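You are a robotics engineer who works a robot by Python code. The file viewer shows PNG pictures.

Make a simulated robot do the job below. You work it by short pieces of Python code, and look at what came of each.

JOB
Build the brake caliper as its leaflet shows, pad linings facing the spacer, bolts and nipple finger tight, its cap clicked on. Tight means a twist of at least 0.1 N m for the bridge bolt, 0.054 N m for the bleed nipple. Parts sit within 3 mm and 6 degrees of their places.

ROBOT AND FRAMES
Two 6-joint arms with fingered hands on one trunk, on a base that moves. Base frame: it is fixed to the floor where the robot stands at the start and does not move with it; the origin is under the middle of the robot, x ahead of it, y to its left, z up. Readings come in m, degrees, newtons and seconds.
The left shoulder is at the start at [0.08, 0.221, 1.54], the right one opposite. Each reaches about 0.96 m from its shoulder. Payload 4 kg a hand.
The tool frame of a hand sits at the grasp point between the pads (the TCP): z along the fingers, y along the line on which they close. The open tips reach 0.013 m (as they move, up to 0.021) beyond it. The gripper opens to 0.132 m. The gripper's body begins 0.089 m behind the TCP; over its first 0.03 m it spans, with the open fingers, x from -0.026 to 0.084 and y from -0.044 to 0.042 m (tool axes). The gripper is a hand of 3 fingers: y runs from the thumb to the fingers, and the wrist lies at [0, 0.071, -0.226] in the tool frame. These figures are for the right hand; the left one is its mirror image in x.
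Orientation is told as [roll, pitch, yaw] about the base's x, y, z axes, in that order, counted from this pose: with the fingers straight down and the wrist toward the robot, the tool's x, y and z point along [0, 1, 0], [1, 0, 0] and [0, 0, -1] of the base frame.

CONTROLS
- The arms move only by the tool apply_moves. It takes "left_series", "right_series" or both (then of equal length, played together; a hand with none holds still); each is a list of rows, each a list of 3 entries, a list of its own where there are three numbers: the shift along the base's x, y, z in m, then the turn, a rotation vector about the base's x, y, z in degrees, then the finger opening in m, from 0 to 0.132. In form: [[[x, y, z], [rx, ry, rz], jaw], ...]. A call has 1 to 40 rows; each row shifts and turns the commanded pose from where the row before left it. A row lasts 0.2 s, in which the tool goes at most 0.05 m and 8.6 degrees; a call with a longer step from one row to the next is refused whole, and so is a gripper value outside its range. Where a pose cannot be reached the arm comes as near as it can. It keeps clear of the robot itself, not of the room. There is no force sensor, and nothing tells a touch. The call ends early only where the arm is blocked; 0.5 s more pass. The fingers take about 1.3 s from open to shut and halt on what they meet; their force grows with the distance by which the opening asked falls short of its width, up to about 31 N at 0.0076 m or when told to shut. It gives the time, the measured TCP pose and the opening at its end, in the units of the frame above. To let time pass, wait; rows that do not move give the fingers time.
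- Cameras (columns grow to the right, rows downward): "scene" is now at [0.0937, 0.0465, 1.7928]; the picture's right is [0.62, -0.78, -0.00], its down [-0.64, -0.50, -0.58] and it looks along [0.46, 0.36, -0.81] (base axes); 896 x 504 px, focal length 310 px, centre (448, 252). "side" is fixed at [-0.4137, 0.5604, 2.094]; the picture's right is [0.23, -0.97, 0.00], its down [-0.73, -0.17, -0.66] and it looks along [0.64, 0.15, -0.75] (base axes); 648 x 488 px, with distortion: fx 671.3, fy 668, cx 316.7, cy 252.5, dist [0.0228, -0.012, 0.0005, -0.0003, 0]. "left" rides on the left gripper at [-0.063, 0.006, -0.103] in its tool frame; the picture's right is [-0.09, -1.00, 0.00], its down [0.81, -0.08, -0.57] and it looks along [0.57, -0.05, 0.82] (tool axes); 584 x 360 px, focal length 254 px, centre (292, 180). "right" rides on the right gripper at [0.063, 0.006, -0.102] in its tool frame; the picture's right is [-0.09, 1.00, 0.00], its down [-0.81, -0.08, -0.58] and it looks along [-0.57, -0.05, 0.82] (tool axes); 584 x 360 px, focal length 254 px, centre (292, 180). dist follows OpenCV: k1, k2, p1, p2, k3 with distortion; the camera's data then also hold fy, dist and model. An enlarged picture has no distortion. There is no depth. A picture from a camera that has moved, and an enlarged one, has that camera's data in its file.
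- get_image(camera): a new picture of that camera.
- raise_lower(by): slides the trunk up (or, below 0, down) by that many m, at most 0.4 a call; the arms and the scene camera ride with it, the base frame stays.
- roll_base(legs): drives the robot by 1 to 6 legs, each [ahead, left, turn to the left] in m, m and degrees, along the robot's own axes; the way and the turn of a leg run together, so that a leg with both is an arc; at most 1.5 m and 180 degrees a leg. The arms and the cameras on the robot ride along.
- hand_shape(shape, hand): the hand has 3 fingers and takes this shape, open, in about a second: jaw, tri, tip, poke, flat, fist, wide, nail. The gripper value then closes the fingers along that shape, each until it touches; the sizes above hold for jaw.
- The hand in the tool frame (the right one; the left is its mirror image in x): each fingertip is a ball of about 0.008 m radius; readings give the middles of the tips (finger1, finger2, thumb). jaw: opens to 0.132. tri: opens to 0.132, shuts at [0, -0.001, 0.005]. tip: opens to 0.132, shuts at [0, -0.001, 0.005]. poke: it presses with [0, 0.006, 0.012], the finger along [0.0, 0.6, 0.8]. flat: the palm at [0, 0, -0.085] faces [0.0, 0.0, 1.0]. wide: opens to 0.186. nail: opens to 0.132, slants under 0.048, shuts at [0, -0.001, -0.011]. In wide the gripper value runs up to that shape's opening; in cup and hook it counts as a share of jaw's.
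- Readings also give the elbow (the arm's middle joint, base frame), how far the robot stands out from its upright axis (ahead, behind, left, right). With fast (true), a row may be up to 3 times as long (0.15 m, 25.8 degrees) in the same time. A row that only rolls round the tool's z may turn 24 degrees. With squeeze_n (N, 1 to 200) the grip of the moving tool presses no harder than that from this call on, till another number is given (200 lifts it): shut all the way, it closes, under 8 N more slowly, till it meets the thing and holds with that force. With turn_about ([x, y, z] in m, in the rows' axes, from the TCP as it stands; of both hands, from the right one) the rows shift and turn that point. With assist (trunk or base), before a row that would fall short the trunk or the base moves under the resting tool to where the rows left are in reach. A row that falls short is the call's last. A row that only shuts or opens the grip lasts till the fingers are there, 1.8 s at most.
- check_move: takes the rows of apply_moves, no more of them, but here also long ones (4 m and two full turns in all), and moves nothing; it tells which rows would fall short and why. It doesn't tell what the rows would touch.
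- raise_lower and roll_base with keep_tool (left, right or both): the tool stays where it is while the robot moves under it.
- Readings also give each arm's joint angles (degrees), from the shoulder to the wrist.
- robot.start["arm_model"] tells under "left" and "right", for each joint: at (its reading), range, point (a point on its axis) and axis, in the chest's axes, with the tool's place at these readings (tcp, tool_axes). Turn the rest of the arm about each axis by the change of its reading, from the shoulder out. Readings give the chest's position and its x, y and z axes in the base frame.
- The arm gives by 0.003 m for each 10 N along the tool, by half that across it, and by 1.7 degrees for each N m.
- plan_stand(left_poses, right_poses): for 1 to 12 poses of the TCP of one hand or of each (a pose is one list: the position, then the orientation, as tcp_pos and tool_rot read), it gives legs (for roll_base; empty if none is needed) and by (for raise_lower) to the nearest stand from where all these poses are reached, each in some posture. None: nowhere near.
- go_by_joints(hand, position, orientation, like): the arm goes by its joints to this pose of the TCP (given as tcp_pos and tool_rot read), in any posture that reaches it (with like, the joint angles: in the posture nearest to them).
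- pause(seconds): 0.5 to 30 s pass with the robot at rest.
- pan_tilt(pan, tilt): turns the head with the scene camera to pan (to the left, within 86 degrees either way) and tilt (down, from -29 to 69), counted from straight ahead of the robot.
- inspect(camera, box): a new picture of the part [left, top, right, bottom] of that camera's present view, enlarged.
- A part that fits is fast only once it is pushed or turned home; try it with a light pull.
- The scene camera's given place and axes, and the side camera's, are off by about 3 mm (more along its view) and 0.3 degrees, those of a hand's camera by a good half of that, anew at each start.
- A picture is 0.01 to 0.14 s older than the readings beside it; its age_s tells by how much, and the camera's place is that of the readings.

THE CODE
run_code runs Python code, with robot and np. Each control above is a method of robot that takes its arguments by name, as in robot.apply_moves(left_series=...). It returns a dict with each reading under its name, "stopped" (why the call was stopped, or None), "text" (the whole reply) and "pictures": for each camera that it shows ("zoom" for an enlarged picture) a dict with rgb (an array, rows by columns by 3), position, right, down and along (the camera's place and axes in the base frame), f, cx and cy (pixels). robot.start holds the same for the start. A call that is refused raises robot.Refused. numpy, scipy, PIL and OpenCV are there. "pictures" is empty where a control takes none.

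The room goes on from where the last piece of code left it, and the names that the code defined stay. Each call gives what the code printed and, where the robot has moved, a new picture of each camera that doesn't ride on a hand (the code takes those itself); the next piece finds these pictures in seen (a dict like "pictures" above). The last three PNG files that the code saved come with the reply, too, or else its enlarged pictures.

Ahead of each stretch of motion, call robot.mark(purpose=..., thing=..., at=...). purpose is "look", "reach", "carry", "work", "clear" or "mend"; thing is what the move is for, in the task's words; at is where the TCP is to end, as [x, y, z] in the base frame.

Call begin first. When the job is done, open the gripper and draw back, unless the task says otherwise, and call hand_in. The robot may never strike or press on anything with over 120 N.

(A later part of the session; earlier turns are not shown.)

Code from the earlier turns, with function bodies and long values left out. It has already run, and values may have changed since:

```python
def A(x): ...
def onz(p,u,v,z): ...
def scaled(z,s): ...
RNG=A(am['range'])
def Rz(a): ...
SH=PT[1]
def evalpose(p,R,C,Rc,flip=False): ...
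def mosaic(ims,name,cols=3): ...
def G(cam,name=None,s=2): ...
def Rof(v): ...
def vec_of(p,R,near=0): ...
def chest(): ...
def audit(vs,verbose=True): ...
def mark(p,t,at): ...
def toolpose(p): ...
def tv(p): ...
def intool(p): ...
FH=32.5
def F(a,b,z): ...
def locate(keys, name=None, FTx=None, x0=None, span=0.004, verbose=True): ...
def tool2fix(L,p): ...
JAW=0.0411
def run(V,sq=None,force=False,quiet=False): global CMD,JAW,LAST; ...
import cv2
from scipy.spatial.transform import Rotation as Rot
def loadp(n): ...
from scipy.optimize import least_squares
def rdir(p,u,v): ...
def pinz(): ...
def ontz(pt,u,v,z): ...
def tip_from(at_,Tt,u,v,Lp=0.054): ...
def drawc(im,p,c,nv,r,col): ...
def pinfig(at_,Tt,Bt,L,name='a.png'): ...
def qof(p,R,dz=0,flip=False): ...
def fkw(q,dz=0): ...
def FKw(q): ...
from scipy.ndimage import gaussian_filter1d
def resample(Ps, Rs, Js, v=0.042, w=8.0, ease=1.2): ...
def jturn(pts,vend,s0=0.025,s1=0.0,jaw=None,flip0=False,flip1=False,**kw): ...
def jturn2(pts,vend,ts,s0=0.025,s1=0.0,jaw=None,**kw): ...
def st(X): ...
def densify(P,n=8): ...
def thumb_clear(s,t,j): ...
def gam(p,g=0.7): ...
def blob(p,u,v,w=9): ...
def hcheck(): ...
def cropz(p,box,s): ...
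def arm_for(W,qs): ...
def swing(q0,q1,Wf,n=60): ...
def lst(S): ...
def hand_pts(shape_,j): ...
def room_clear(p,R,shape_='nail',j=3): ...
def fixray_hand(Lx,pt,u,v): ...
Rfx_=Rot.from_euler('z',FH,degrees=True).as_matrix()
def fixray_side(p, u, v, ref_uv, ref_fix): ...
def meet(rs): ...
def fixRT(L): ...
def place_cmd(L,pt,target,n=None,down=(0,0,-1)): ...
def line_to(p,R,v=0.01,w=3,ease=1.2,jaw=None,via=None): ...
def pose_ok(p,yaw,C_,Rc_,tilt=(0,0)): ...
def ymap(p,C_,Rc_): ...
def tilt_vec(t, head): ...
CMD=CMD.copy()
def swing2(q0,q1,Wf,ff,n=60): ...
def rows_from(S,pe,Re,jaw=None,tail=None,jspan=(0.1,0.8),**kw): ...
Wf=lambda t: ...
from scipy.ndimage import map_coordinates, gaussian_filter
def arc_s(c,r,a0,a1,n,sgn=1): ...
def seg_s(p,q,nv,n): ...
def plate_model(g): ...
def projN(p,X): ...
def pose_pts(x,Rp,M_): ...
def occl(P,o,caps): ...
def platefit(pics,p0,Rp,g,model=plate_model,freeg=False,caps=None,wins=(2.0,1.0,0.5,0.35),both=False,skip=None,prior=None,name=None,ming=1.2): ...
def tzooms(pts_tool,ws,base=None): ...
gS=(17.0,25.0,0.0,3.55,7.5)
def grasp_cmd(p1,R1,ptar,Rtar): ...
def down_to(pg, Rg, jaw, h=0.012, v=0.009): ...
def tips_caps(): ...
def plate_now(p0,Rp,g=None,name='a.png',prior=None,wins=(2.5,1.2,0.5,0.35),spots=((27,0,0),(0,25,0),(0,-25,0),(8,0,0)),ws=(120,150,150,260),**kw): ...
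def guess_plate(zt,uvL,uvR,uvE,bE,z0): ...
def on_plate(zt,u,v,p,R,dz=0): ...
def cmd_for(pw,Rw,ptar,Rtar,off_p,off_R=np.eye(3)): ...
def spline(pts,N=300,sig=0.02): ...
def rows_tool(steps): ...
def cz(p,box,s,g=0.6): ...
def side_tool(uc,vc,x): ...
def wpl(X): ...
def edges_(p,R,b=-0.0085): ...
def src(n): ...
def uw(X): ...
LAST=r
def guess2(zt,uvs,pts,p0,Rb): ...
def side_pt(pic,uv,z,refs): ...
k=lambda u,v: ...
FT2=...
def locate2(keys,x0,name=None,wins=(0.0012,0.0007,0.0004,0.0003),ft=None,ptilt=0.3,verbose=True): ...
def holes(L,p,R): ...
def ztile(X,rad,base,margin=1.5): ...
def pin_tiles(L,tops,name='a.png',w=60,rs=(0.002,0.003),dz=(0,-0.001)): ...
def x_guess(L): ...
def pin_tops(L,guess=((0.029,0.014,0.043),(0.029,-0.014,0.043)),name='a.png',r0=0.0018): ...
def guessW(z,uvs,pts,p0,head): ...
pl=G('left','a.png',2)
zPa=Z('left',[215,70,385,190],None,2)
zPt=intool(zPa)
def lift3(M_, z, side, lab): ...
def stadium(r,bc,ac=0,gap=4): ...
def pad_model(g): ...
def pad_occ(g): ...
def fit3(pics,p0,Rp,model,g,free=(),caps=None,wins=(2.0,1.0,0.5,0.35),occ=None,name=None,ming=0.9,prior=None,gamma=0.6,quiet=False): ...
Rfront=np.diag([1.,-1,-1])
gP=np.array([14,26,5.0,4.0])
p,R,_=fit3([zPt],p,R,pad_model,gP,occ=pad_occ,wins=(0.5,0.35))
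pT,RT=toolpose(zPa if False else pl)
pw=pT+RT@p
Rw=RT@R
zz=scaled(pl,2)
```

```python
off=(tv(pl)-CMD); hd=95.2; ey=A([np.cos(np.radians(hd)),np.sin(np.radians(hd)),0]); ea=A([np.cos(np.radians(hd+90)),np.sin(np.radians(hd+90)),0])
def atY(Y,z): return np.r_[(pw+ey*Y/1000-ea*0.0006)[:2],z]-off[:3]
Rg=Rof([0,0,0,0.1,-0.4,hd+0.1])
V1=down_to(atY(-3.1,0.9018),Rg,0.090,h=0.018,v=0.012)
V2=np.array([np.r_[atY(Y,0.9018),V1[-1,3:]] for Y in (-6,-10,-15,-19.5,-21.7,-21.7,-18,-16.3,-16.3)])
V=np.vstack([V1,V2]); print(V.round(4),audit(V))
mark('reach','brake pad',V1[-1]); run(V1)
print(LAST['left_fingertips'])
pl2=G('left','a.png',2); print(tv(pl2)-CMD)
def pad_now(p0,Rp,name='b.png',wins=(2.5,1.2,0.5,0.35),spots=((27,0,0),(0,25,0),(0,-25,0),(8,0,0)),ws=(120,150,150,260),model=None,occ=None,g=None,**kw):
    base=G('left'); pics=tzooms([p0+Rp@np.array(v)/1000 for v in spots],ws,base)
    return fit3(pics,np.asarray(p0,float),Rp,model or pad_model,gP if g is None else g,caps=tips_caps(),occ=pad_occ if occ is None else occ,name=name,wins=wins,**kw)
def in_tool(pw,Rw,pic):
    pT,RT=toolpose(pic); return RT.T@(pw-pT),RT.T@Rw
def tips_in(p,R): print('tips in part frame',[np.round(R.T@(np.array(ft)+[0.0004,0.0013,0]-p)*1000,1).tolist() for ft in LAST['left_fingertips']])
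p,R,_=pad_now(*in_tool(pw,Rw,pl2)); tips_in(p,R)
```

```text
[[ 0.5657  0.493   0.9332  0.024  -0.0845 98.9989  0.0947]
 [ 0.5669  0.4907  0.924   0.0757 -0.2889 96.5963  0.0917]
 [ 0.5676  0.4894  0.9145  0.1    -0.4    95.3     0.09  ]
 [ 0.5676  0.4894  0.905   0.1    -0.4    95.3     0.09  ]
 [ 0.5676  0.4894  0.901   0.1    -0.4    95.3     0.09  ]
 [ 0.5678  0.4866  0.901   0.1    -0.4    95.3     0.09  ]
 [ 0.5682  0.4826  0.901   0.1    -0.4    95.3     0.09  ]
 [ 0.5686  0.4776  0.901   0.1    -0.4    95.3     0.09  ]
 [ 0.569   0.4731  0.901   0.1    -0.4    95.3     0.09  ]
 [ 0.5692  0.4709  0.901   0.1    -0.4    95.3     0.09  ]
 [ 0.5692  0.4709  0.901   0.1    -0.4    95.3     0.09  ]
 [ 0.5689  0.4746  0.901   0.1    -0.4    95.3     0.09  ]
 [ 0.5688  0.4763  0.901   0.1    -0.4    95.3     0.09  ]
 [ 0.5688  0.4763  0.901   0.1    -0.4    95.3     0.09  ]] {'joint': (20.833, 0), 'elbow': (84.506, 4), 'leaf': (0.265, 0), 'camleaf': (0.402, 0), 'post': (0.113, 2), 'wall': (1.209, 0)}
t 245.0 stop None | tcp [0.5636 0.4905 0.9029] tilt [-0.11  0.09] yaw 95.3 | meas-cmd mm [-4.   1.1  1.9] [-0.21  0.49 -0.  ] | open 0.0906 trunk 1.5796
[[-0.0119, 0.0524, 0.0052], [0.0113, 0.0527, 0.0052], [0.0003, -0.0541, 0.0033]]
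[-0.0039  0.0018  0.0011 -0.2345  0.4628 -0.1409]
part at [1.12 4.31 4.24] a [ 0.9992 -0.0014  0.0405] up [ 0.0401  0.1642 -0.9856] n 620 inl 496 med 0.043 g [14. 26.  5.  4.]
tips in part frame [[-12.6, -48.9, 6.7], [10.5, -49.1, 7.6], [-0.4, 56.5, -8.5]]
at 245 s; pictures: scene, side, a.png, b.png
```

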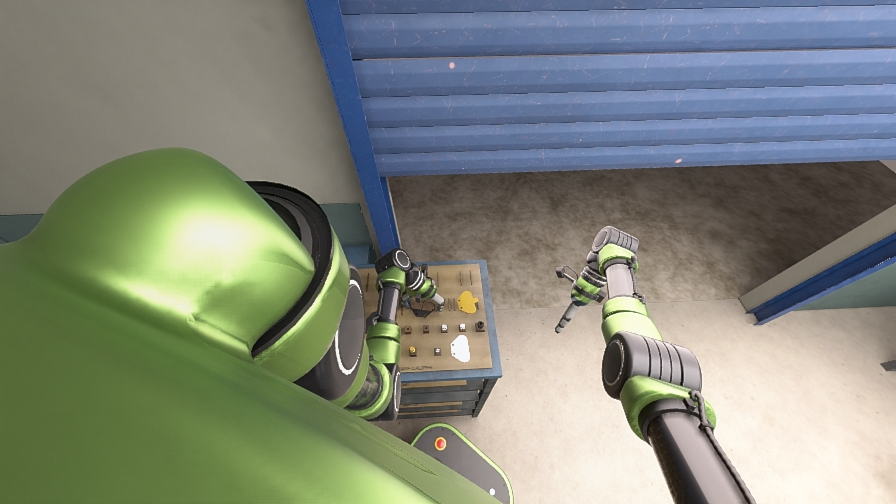

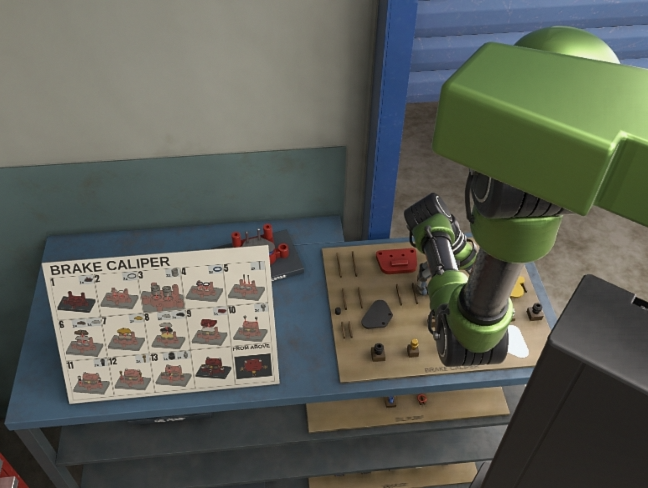

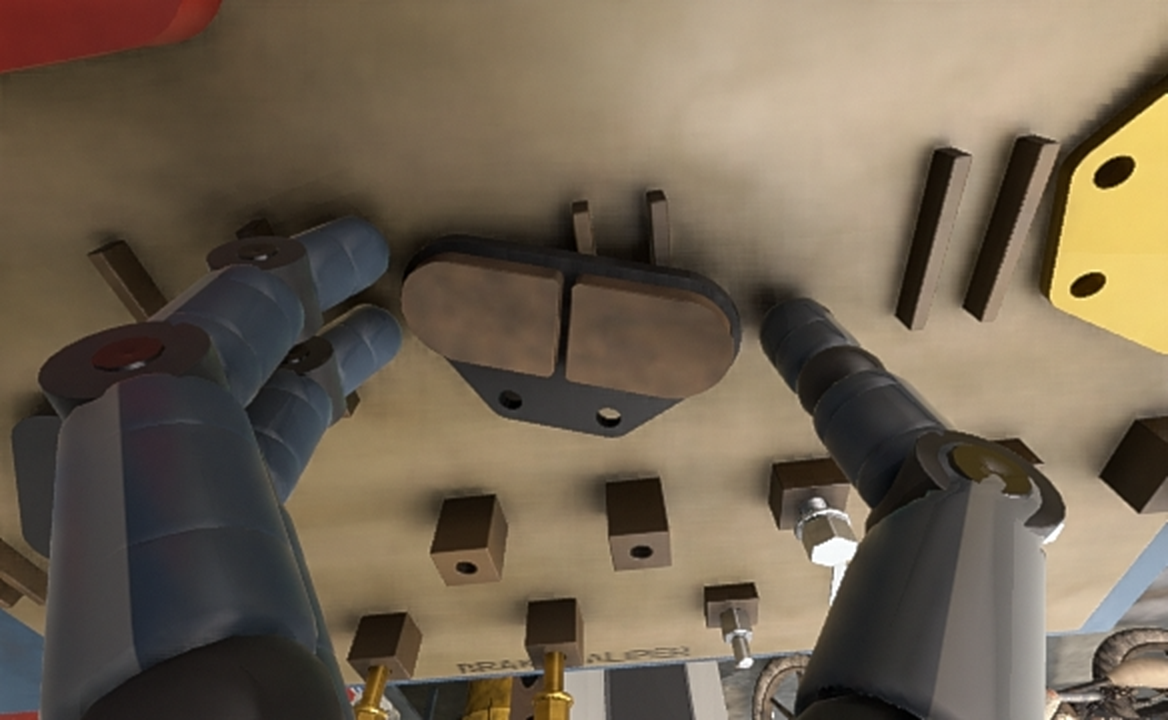

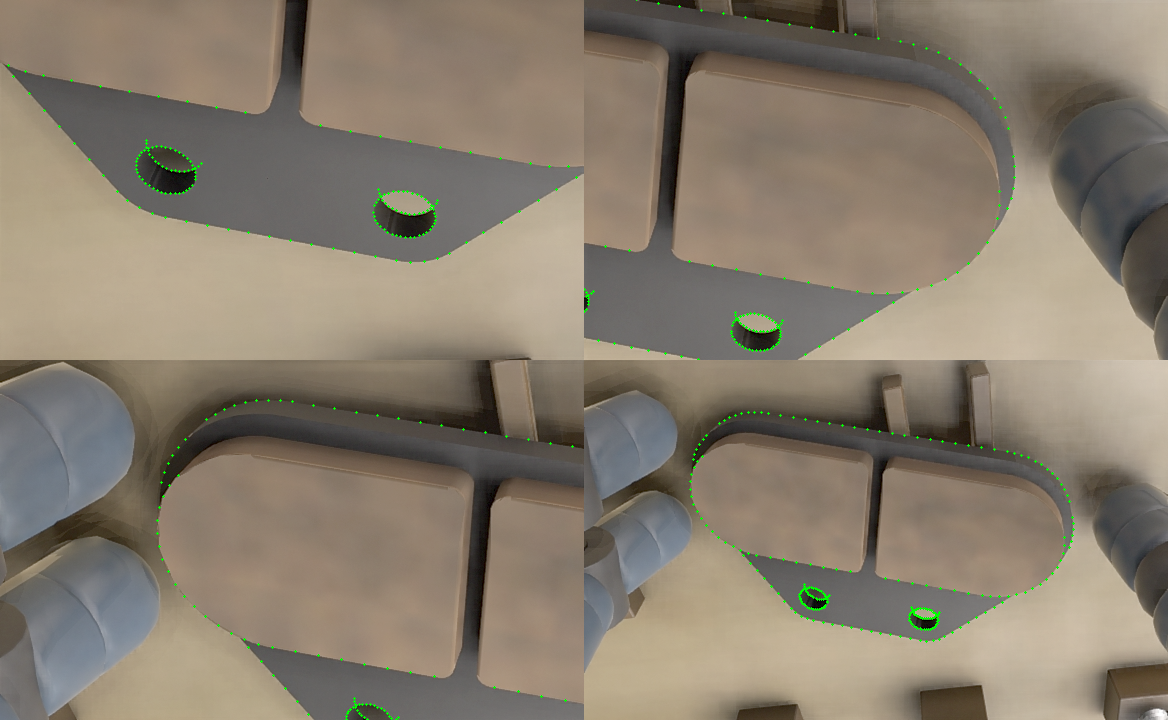

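```python
V2[:,:3]+=ea*0.0006
mark('work','brake pad',V2[-1]); run(V2)
pl2=G('left','a.png',2); print(tv(pl2)-CMD)
```

```text
t 246.9 stop None | tcp [0.566  0.4781 0.9029] tilt [-0.21  0.08] yaw 95.2 | meas-cmd mm [-2.2  1.9  1.9] [-0.31  0.48 -0.1 ] | open 0.0902 trunk 1.5796
[-0.0033  0.0006  0.0023 -0.2401  0.4576 -0.0816]
at 247 s; pictures: scene, side, a.png
```

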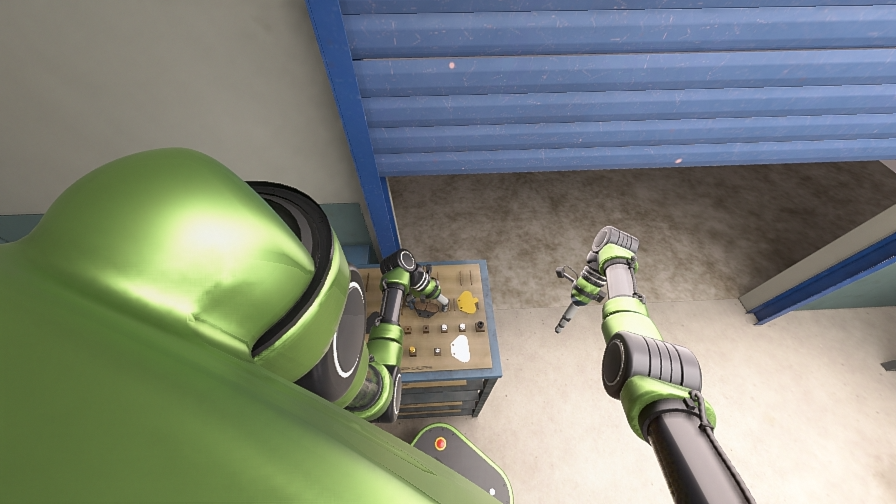

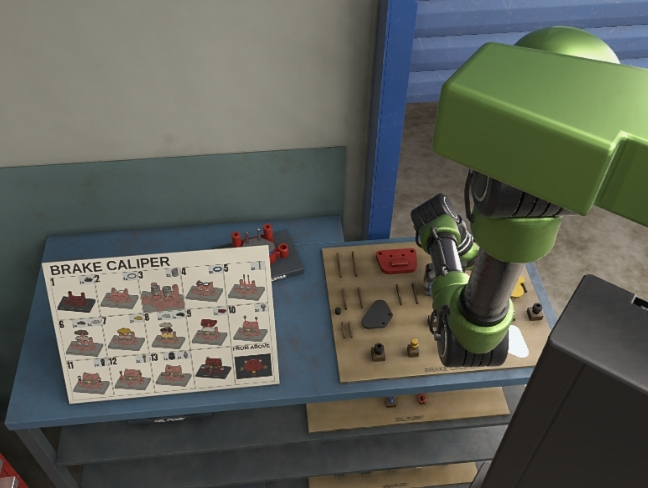

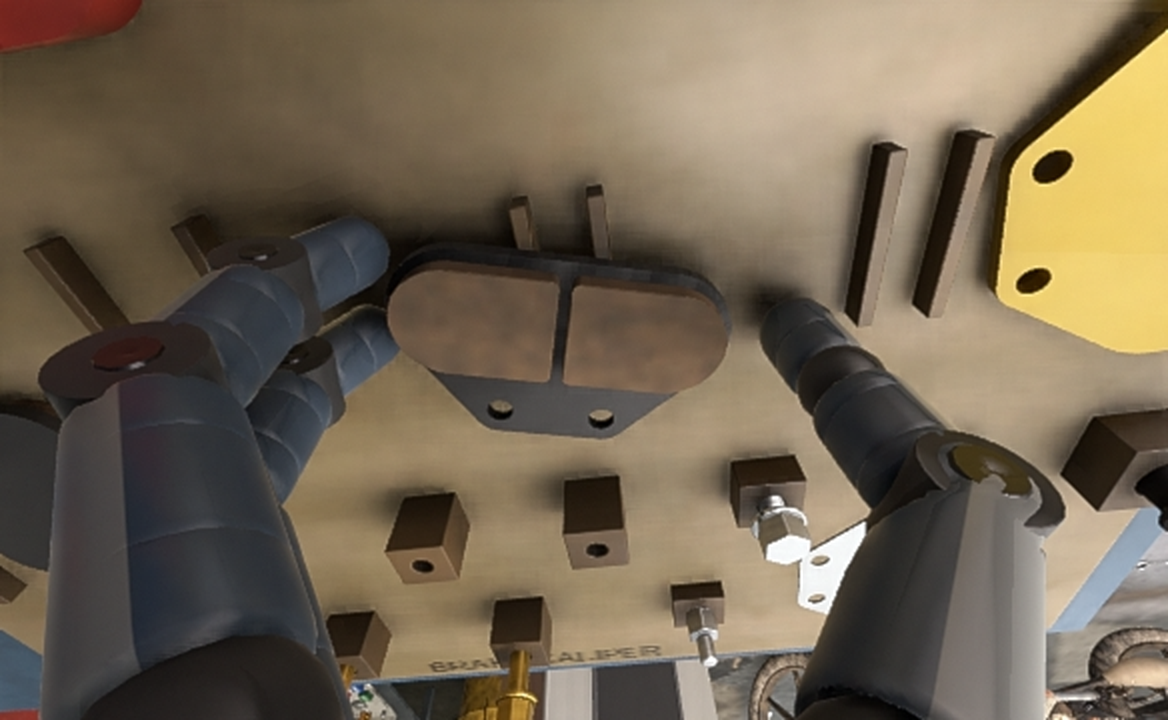

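```python
zz=intool(scaled(pl2,2))
p,R=guess2(zz,[(601,418),(500,409),(732,325),(388,312),(550,382),(560,282)],[(29,14,0),(29,-14,0),(0,42,0),(0,-40,5),(14,-1.3,5),(-14,-1.3,5)],[0,0.005,0.003],Rfront)
p,R,_=pad_now(p,R); tips_in(p,R)
```

```text
part at [1.65 5.46 3.31] a [ 0.9996  0.0299 -0.0006] up [-0.0005 -0.0048 -1.    ] n 573 inl 448 med 0.05 g [14. 26.  5.  4.]
tips in part frame [[-11.7, -48.6, -2.1], [11.5, -48.2, -2.1], [-2.7, 58.2, 0.3]]
at 247 s; pictures: b.png
```

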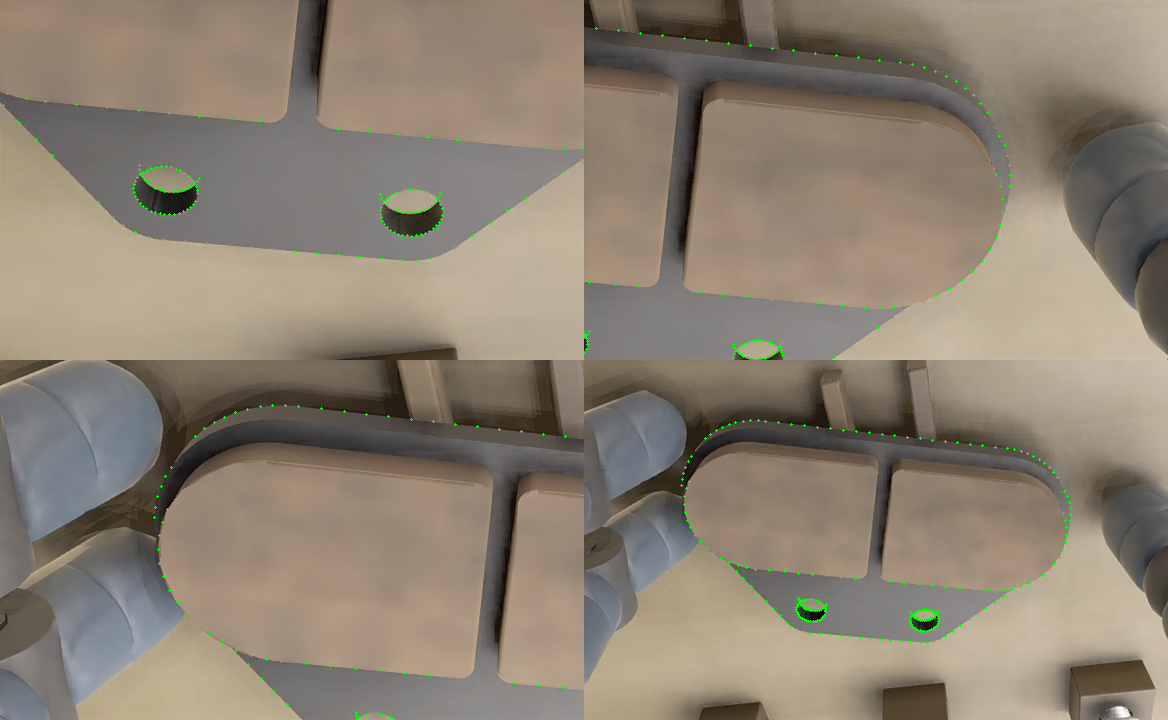

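```python
Rt_=Rot.from_rotvec(np.radians([0.75,0,0])).as_matrix()@Rfront
ptar=np.array([0.0008,0.0021,0.0024])
pg,Rg=grasp_cmd(p,R,ptar,Rt_); v=vec_of(pg,Rg,95)
V=np.array([np.r_[(CMD+v)/2,0.087],np.r_[v,0.084],np.r_[v,0.080],np.r_[v,0.072],np.r_[v,0.072]])
mark('reach','brake pad',pg); run(V,sq=15)
p,R,_=pad_now(ptar,Rt_); tips_in(p,R)
```

```text
t 249.3 stop None | tcp [0.5631 0.4811 0.9023] tilt [0.69 0.14] yaw 93.4 | meas-cmd mm [-3.8  1.7  2.3] [-0.43  0.44 -0.19] | open 0.0747 trunk 1.5796
part at [0.85 2.3  2.55] a [ 1.      0.0018 -0.0001] up [-0.0001  0.0112 -0.9999] n 558 inl 451 med 0.047 g [14. 26.  5.  4.]
tips in part frame [[-12.5, -44.2, -2.0], [10.9, -44.7, -1.2], [-0.8, 47.6, -0.9]]
at 249 s; pictures: scene, side, b.png
```

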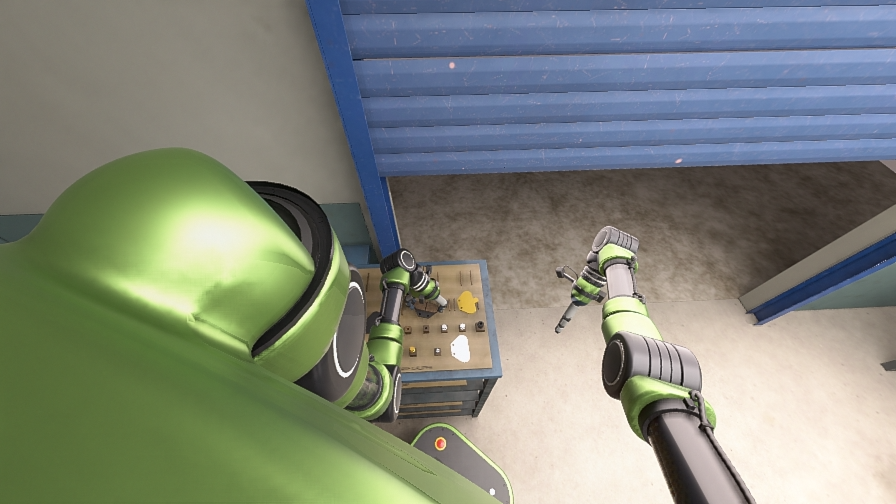

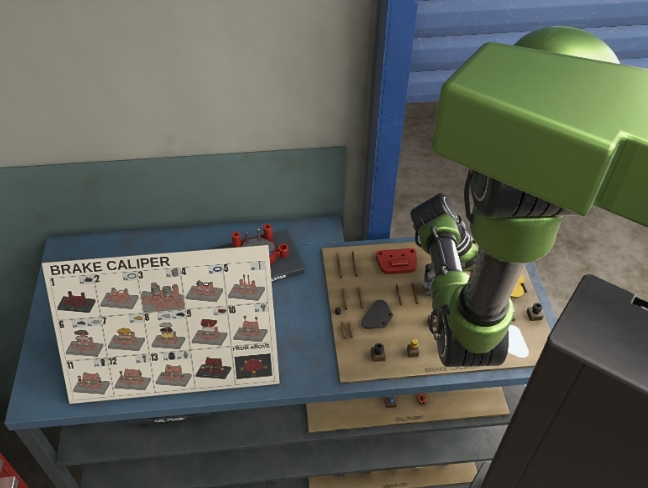

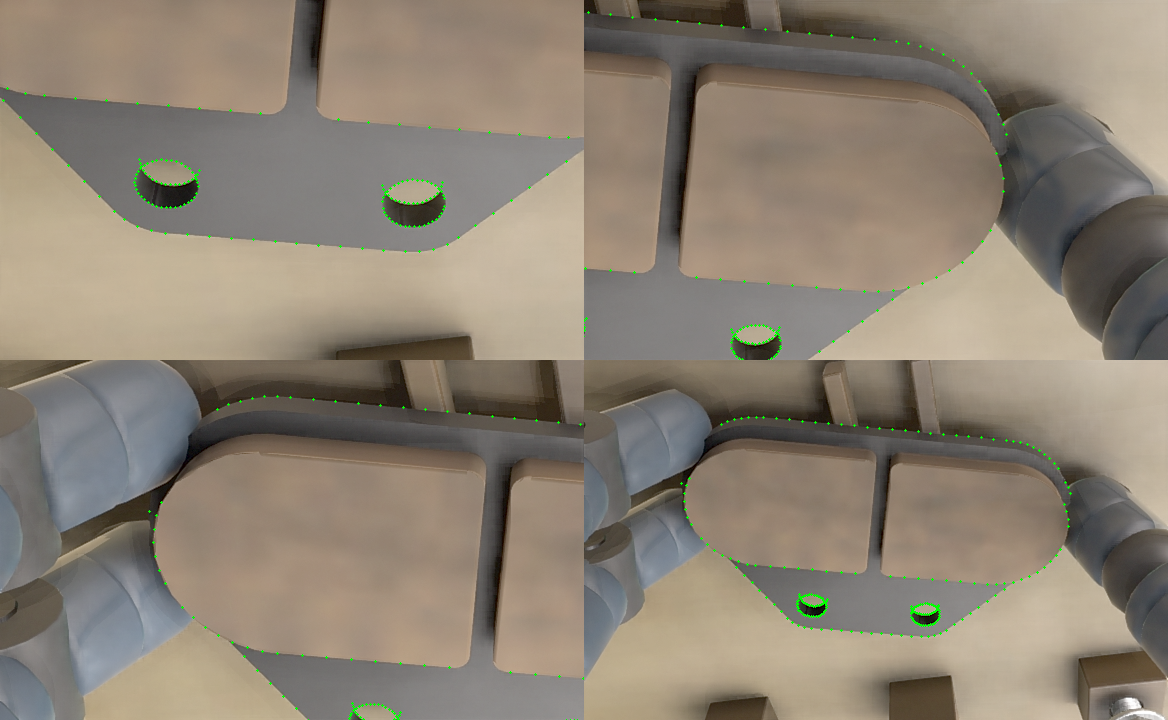

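```python
V=np.array([np.r_[CMD[:3]+[0,0,z/1000],CMD[3:],0.069] for z in (1.5,6,15,25)])
mark('carry','brake pad',F(0,0,0.01)); run(V,sq=15)
p,R,_=pad_now(p,R); tips_in(p,R); pA,RA=p,R
```

```text
t 250.7 stop None | tcp [0.5634 0.4811 0.9277] tilt [0.79 0.15] yaw 93.4 | meas-cmd mm [-3.5  1.7  2.7] [-0.33  0.45 -0.19] | open 0.0728 trunk 1.5796
part at [0.89 2.4  2.5 ] a [1.     0.002  0.0086] up [ 0.0086  0.0123 -0.9999] n 561 inl 457 med 0.049 g [14. 26.  5.  4.]
tips in part frame [[-12.2, -42.4, -1.5], [10.9, -44.6, -1.1], [-0.5, 47.2, -1.9]]
at 251 s; pictures: scene, side, b.png
```

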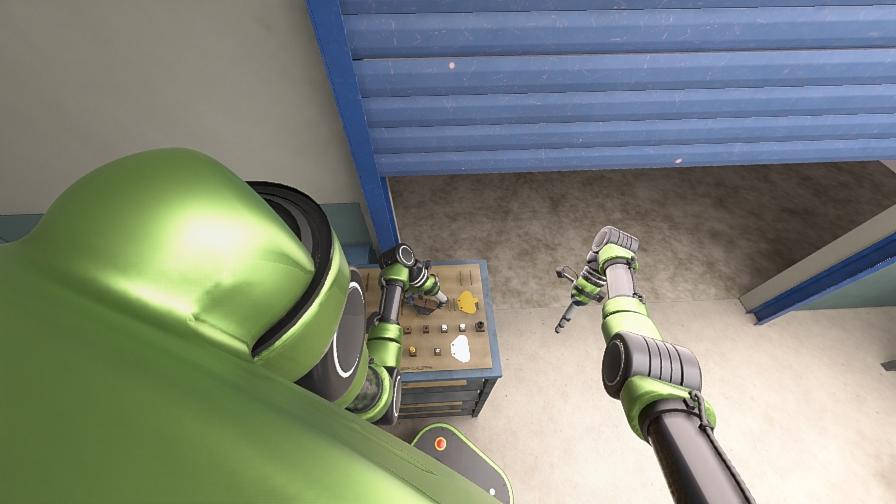

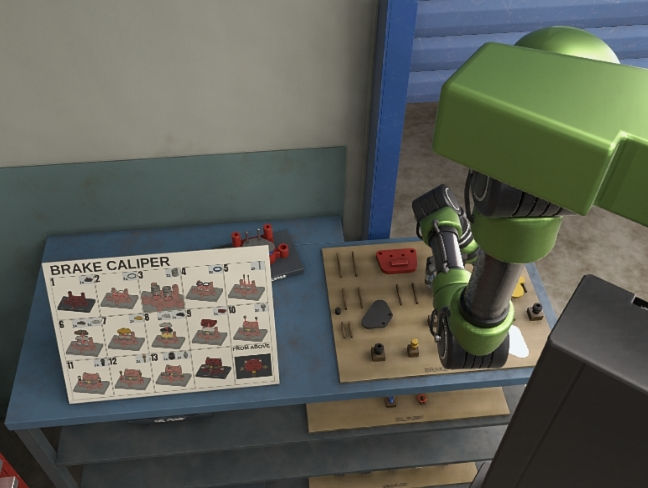

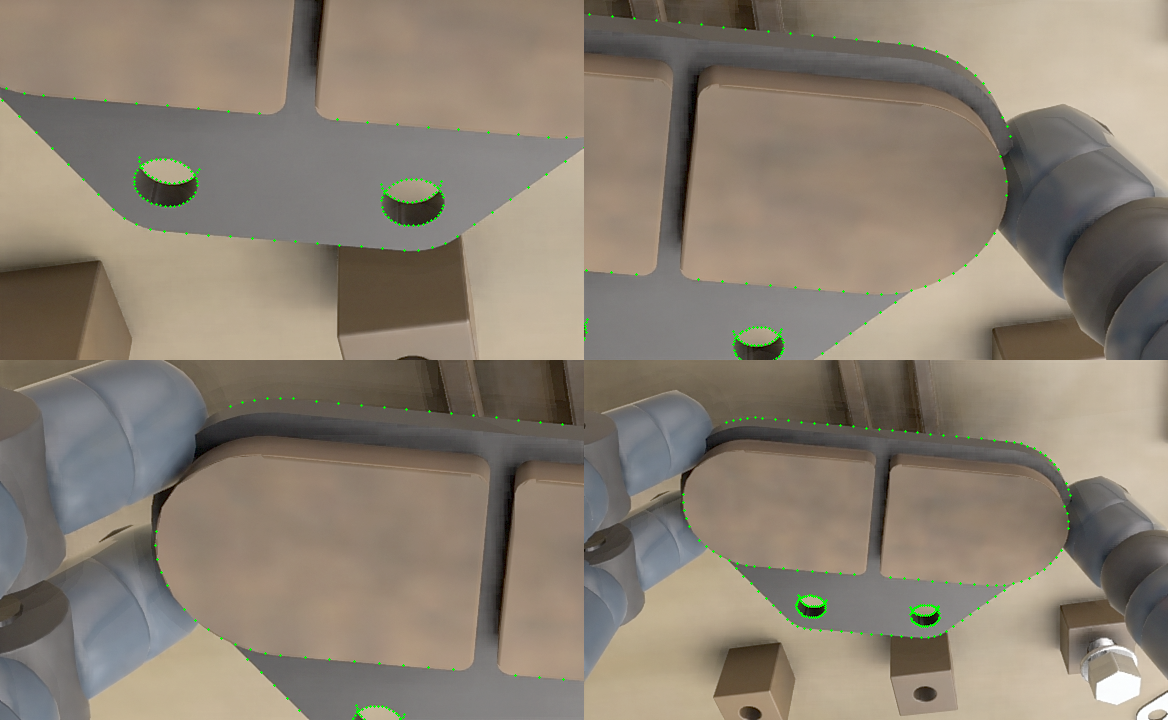

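```python
from scipy.ndimage import maximum_filter1d
def turn_path(pts,vend,jaw=None,ys=(0.05,0.9),js=(0.1,0.8),v=0.04,w=8.0,sig=0.04,q6=-111,N=90,ease=1.5,verbose=True):
    C_,Rc_=chest(); P,t=spline([CMD[:3]]+list(pts)+[vend[:3]],N=N,sig=sig); f=t/t[-1]
    g=np.clip((f-ys[0])/(ys[1]-ys[0]),0,1); yaw=CMD[5]+(vend[5]-CMD[5])*g; base=np.outer(1-g,CMD[3:5])+np.outer(g,vend[3:5])
    sh=C_+Rc_@A(SH) if np.shape(SH)==(3,) else C_; need=np.zeros(N); hd=np.degrees(np.arctan2(P[:,1]-sh[1],P[:,0]-sh[0]))
    for i in range(N):
        for tt in np.arange(0,50,1.5):
            e=evalpose(P[i],Rof(np.r_[0,0,0,base[i]+tilt_vec(tt,hd[i]),yaw[i]]),C_,Rc_)
            if e is not None and e[0][5]>=q6: break
        need[i]=tt
    sm=gaussian_filter1d(maximum_filter1d(need,15,mode='nearest'),5,mode='nearest'); sm=np.maximum(sm-sm[0]*np.clip(1-f/0.15,0,1)-sm[-1]*np.clip(1-(1-f)/0.15,0,1),0)
    Rs=[Rof(np.r_[0,0,0,base[i]+tilt_vec(sm[i],hd[i]),yaw[i]]) for i in range(N)]
    Js=JAW+((JAW if jaw is None else jaw)-JAW)*np.clip((f-js[0])/(js[1]-js[0]),0,1)
    V=resample(P,Rs,Js,v=v,w=w,ease=ease)
    if verbose:
        Q=np.array([evalpose(x[:3],Rof(x),C_,Rc_)[0] for x in V]); print('rows',len(V),'max lean',sm.max().round(1),'q6 min',Q[:,5].min().round(1),'max joint step',np.abs(np.diff(Q,axis=0)).max(0).round(0),audit(V))
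    return V
print(SH,RNG)
pg,Rg=cmd_for(F(0,0,0.043+0.004+0.016),Rz(FH),pA,RA,np.array([-0.003,0.001,0.001])); vend=vec_of(pg,Rg,-57); print(vend)
V=turn_path([np.r_[0.555,0.53,0.985],np.r_[0.53,0.70,1.005],np.r_[0.545,0.88,1.005]],vend,v=0.035,w=7.5)
print(V.round(3))
print([room_clear(x[:3],Rof(x),'tip',75) for x in V[::3]])
```

```text
[0.0743 0.2198 0.0006] [[-107.  107.]
 [ -66.  124.]
 [   0.    0.]
 [   2.  147.]
 [-164.  164.]
 [-115.  115.]
 [-172.  172.]]
[  0.5517   0.9312   0.9934  -0.3295  -0.7926 -57.3841]
rows 27 max lean 30.0 q6 min -110.0 max joint step [3. 5. 0. 9. 6. 6. 8.] {'joint': (4.968, 11), 'elbow': (56.67, 26), 'leaf': (0.088, 20), 'camleaf': (0.076, 24), 'post': (0.067, 20), 'wall': (0.064, 26)}
[[  0.565   0.487   0.934   1.274  -2.115  93.589   0.069]
 [  0.562   0.501   0.951   2.015  -7.643  90.004   0.069]
 [  0.56    0.511   0.962   2.864 -12.166  84.403   0.069]
 [  0.557   0.522   0.972   4.001 -16.592  78.81    0.069]
 [  0.555   0.534   0.98    5.397 -20.435  72.924   0.069]
 [  0.552   0.549   0.986   7.018 -23.376  66.673   0.069]
 [  0.55    0.566   0.989   8.783 -25.418  60.196   0.069]
 [  0.547   0.583   0.991  10.535 -26.628  53.571   0.069]
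 [  0.544   0.602   0.993  12.168 -27.151  46.862   0.069]
 [  0.542   0.62    0.996  13.625 -27.123  40.109   0.069]
 [  0.539   0.638   0.998  14.904 -26.725  33.333   0.069]
 [  0.536   0.656   1.     16.039 -26.125  26.539   0.069]
 [  0.534   0.674   1.002  17.03  -25.392  19.724   0.069]
 [  0.532   0.693   1.004  17.806 -24.497  12.879   0.069]
 [  0.532   0.712   1.005  18.188 -23.315   6.01    0.069]
 [  0.533   0.73    1.005  18.016 -21.721  -0.829   0.069]
 [  0.534   0.748   1.005  17.171 -19.633  -7.533   0.069]
 [  0.535   0.766   1.005  15.588 -17.051 -13.981   0.069]
 [  0.537   0.783   1.005  13.313 -14.069 -20.092   0.069]
 [  0.538   0.798   1.005  10.493 -10.852 -25.893   0.069]
 [  0.539   0.814   1.005   7.381  -7.629 -31.569   0.069]
 [  0.541   0.83    1.005   4.322  -4.702 -37.445   0.069]
 [  0.542   0.847   1.005   1.826  -2.484 -43.865   0.069]
 [  0.544   0.866   1.004   0.355  -1.282 -50.84    0.069]
 [  0.546   0.887   1.002  -0.223  -0.876 -57.332   0.069]
 [  0.55    0.92    0.996  -0.328  -0.794 -57.384   0.069]
 [  0.552   0.931   0.993  -0.33   -0.793 -57.384   0.069]]
[(np.float64(0.128), np.float64(1.0), np.float64(0.92)), (np.float64(0.146), np.float64(1.0), np.float64(0.954)), (np.float64(0.131), np.float64(0.225), np.float64(0.961)), (np.float64(0.117), np.float64(0.197), np.float64(0.961)), (np.float64(0.107), np.float64(0.186), np.float64(0.967)), (np.float64(0.101), np.float64(0.167), np.float64(0.976)), (np.float64(0.087), np.float64(0.147), np.float64(0.986)), (np.float64(0.073), np.float64(0.11), np.float64(0.991)), (np.float64(0.108), np.float64(0.089), np.float64(0.989))]
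at 251 s; pictures: none, as the robot has not moved
```

```python
mark('carry','brake pad',pg); run(V,sq=15)
pl=G('left','c.png',2); print(tv(pl)-CMD)
p,R,_=pad_now(pA,RA); tips_in(p,R)
```

```text
t 256.7 stop None | tcp [0.548  0.9322 0.9958] tilt [ 0.06 -1.03] yaw -57.4 | meas-cmd mm [-3.7  1.   2.4] [ 0.39 -0.24 -0.01] | open 0.0728 trunk 1.5787
[-0.003   0.0019  0.0038  0.1763 -0.3102 -0.0653]
part at [0.9  2.63 2.76] a [0.9999 0.0012 0.0157] up [ 0.0157  0.0124 -0.9998] n 575 inl 460 med 0.056 g [14. 26.  5.  4.]
tips in part frame [[-12.2, -42.2, -1.3], [10.9, -44.4, -0.7], [-0.4, 47.4, -1.6]]
at 257 s; pictures: scene, side, c.png, b.png
```

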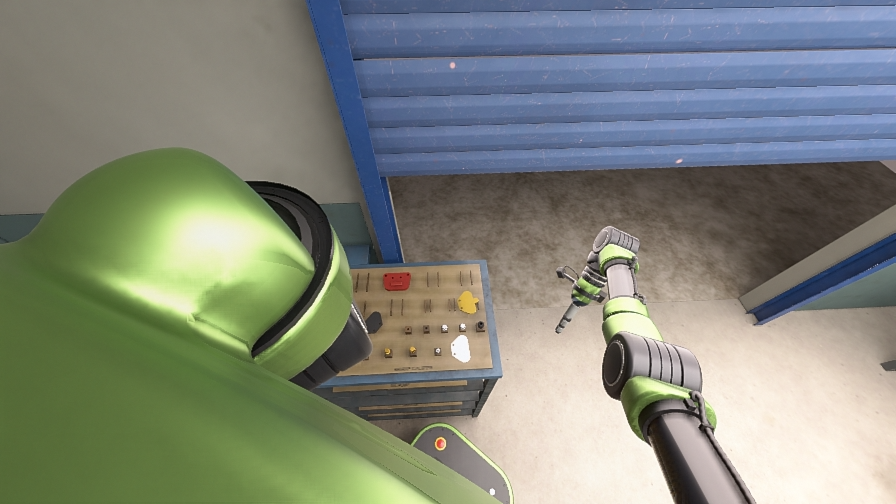

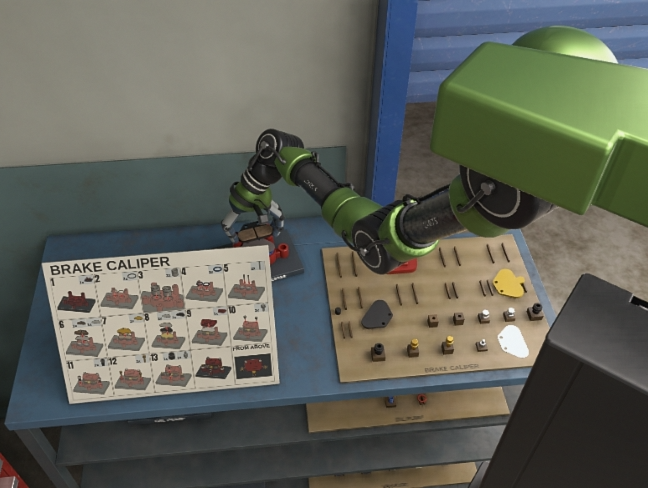

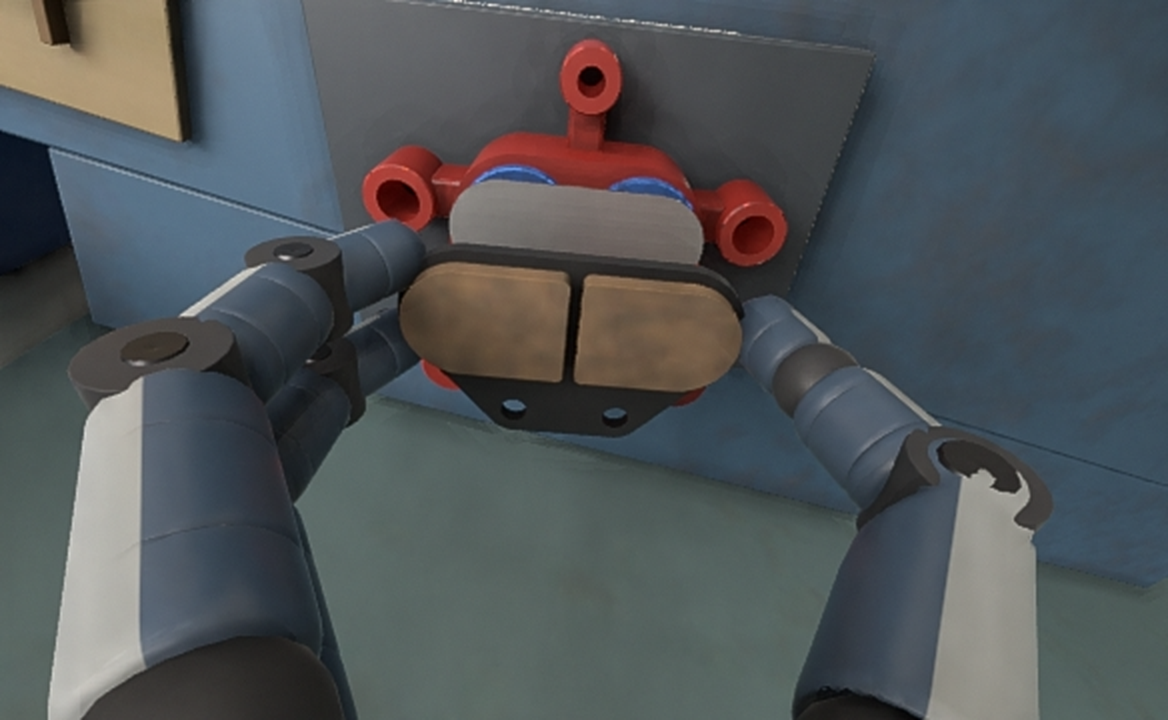

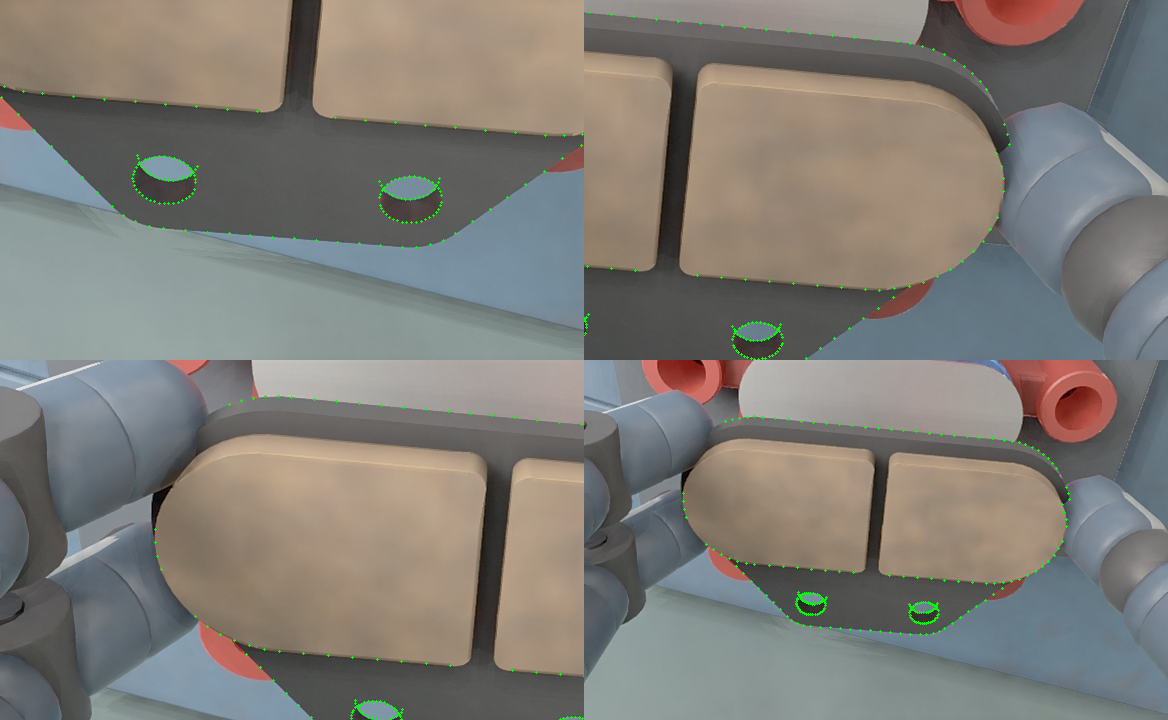

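```python
pA,RA=p,R
def locate3(keys,x0=None,name='a.png',span=0.004,**kw):
    inner=[k for k in keys if not FT2[k][2]]
    Lc=locate(inner,None,x0=x0,span=span,verbose=False)
    return locate2(keys,Lc['x'],name,wins=(0.0007,0.0004,0.0003),**kw)
FT2['earLO']=([-0.002,0.062,-0.004],0.0119,1); FT2['earRO']=([-0.002,-0.062,-0.004],0.0119,1)
L=locate3(['nip','earL','earR','nipO','earLO','earRO']); holes(L,pA,RA)
```

```text
fix [ 0.5515  0.9315  0.931  -0.3384  0.0423 32.3639] 
 tool in fixture mm [-1.78  2.54 66.22] [ -0.46  -1.07 -89.82] {'nip': (112, 114, 4.36), 'earL': (119, 120, 7.35), 'earR': (109, 111, 7.35), 'nipO': (115, 115, np.float64(8.89)), 'earLO': (19, 68, np.float64(11.94)), 'earRO': (24, 63, np.float64(11.83))}
hole in fixture [28.15 13.94 63.65]
hole in fixture [ 28.21 -14.06  63.52]
origin [-0.82 -0.12 63.5 ] yaw 0.11 up [-0.0029 -0.0044  1.    ]
at 257 s; pictures: a.png
```

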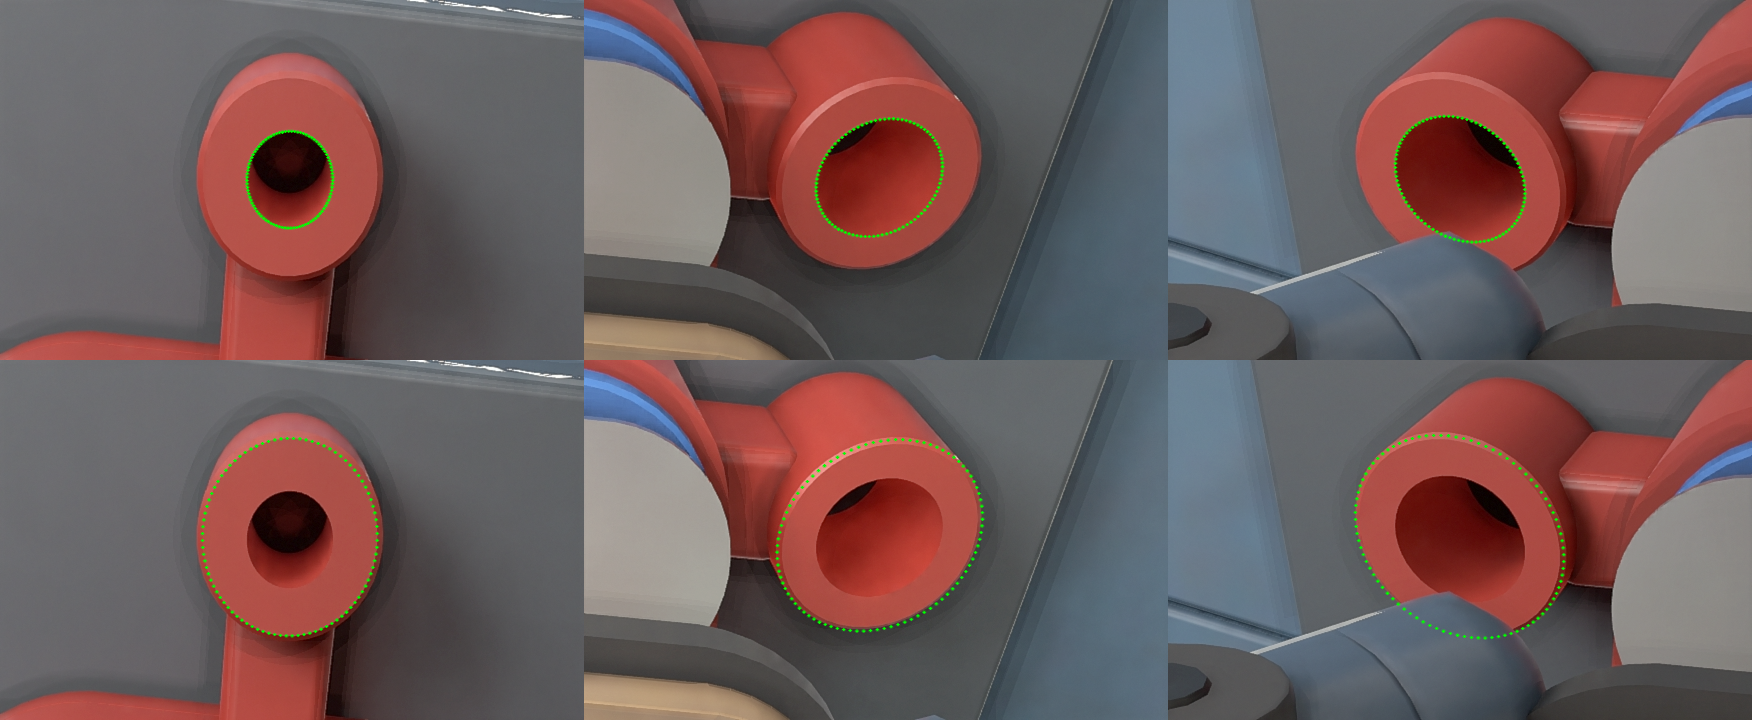

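```python
FT2['earLO']=([-0.002,0.062,-0.004],0.0113,1); FT2['earRO']=([-0.002,-0.062,-0.004],0.0113,1)
L=locate2(['nip','earL','earR','nipO','earLO','earRO'],L['x'],None,wins=(0.0005,0.0003)); holes(L,pA,RA)
def step_to(L,pt,target,fr=((0.4,0.25),(0.9,0.65),(1,1)),jaw=None):
    d=Rfx_@(A(target)-tool2fix(L,pt)); print('shift',(d*1000).round(2))
    return np.array([np.r_[CMD[:3]+d*np.array([f1,f1,f2]),CMD[3:],JAW if jaw is None else jaw] for f1,f2 in fr])
ph=pA+RA@np.array([0.029,0,0])
V=step_to(L,ph,[0.0293,-0.0003,0.0497]); run(V,sq=15)
pl=G('left','c.png',2)
p,R,_=pad_now(pA,RA,wins=(1,0.5,0.35)); pA,RA=p,R
L=locate3(['nip','earL','earR','postL','postR','nipO','postLO','postRO'],x_guess(L),span=0.002); holes(L,pA,RA)
```

```text
fix [ 0.5515  0.9315  0.931  -0.2339 -0.0818 32.3652] 
 tool in fixture mm [-1.58  2.56 66.18] [ -0.48  -0.91 -89.82] {'nip': (111, 113, 4.36), 'earL': (117, 120, 7.35), 'earR': (108, 110, 7.35), 'nipO': (114, 114, np.float64(8.89)), 'earLO': (85, 97, np.float64(11.42)), 'earRO': (74, 91, np.float64(11.39))}
hole in fixture [28.34 13.97 63.51]
hole in fixture [ 28.4  -14.03  63.4 ]
origin [-0.63 -0.09 63.45] yaw 0.11 up [-0.0001 -0.004   1.    ]
shift [  0.93   0.27 -13.75]
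t 257.8 stop None | tcp [0.5488 0.9341 0.9814] tilt [ 0.06 -1.03] yaw -57.4 | meas-cmd mm [-3.8  2.7  1.8] [ 0.39 -0.24 -0.01] | open 0.0728 trunk 1.5787
part at [0.94 2.63 2.85] a [0.9999 0.0007 0.0137] up [ 0.0137  0.0135 -0.9998] n 552 inl 438 med 0.062 g [14. 26.  5.  4.]
fix [ 0.5512  0.9304  0.9287 -0.0985 -0.2584 32.3366] 
 tool in fixture mm [ 0.25  2.82 51.28] [ -0.41  -0.72 -89.78] {'nip': (105, 105, 4.36), 'earL': (120, 120, 7.35), 'earR': (86, 93, 7.35), 'postL': (113, 113, 4.35), 'postR': (120, 120, 4.35), 'nipO': (120, 120, np.float64(8.9)), 'postLO': (47, 64, np.float64(9.37)), 'postRO': (61, 78, np.float64(9.38))}
hole in fixture [30.19 14.26 48.52]
hole in fixture [ 30.27 -13.74  48.35]
origin [ 1.23  0.17 48.47] yaw 0.18 up [ 0.0012 -0.0063  1.    ]
at 258 s; pictures: scene, side, c.png, b.png, a.png
```

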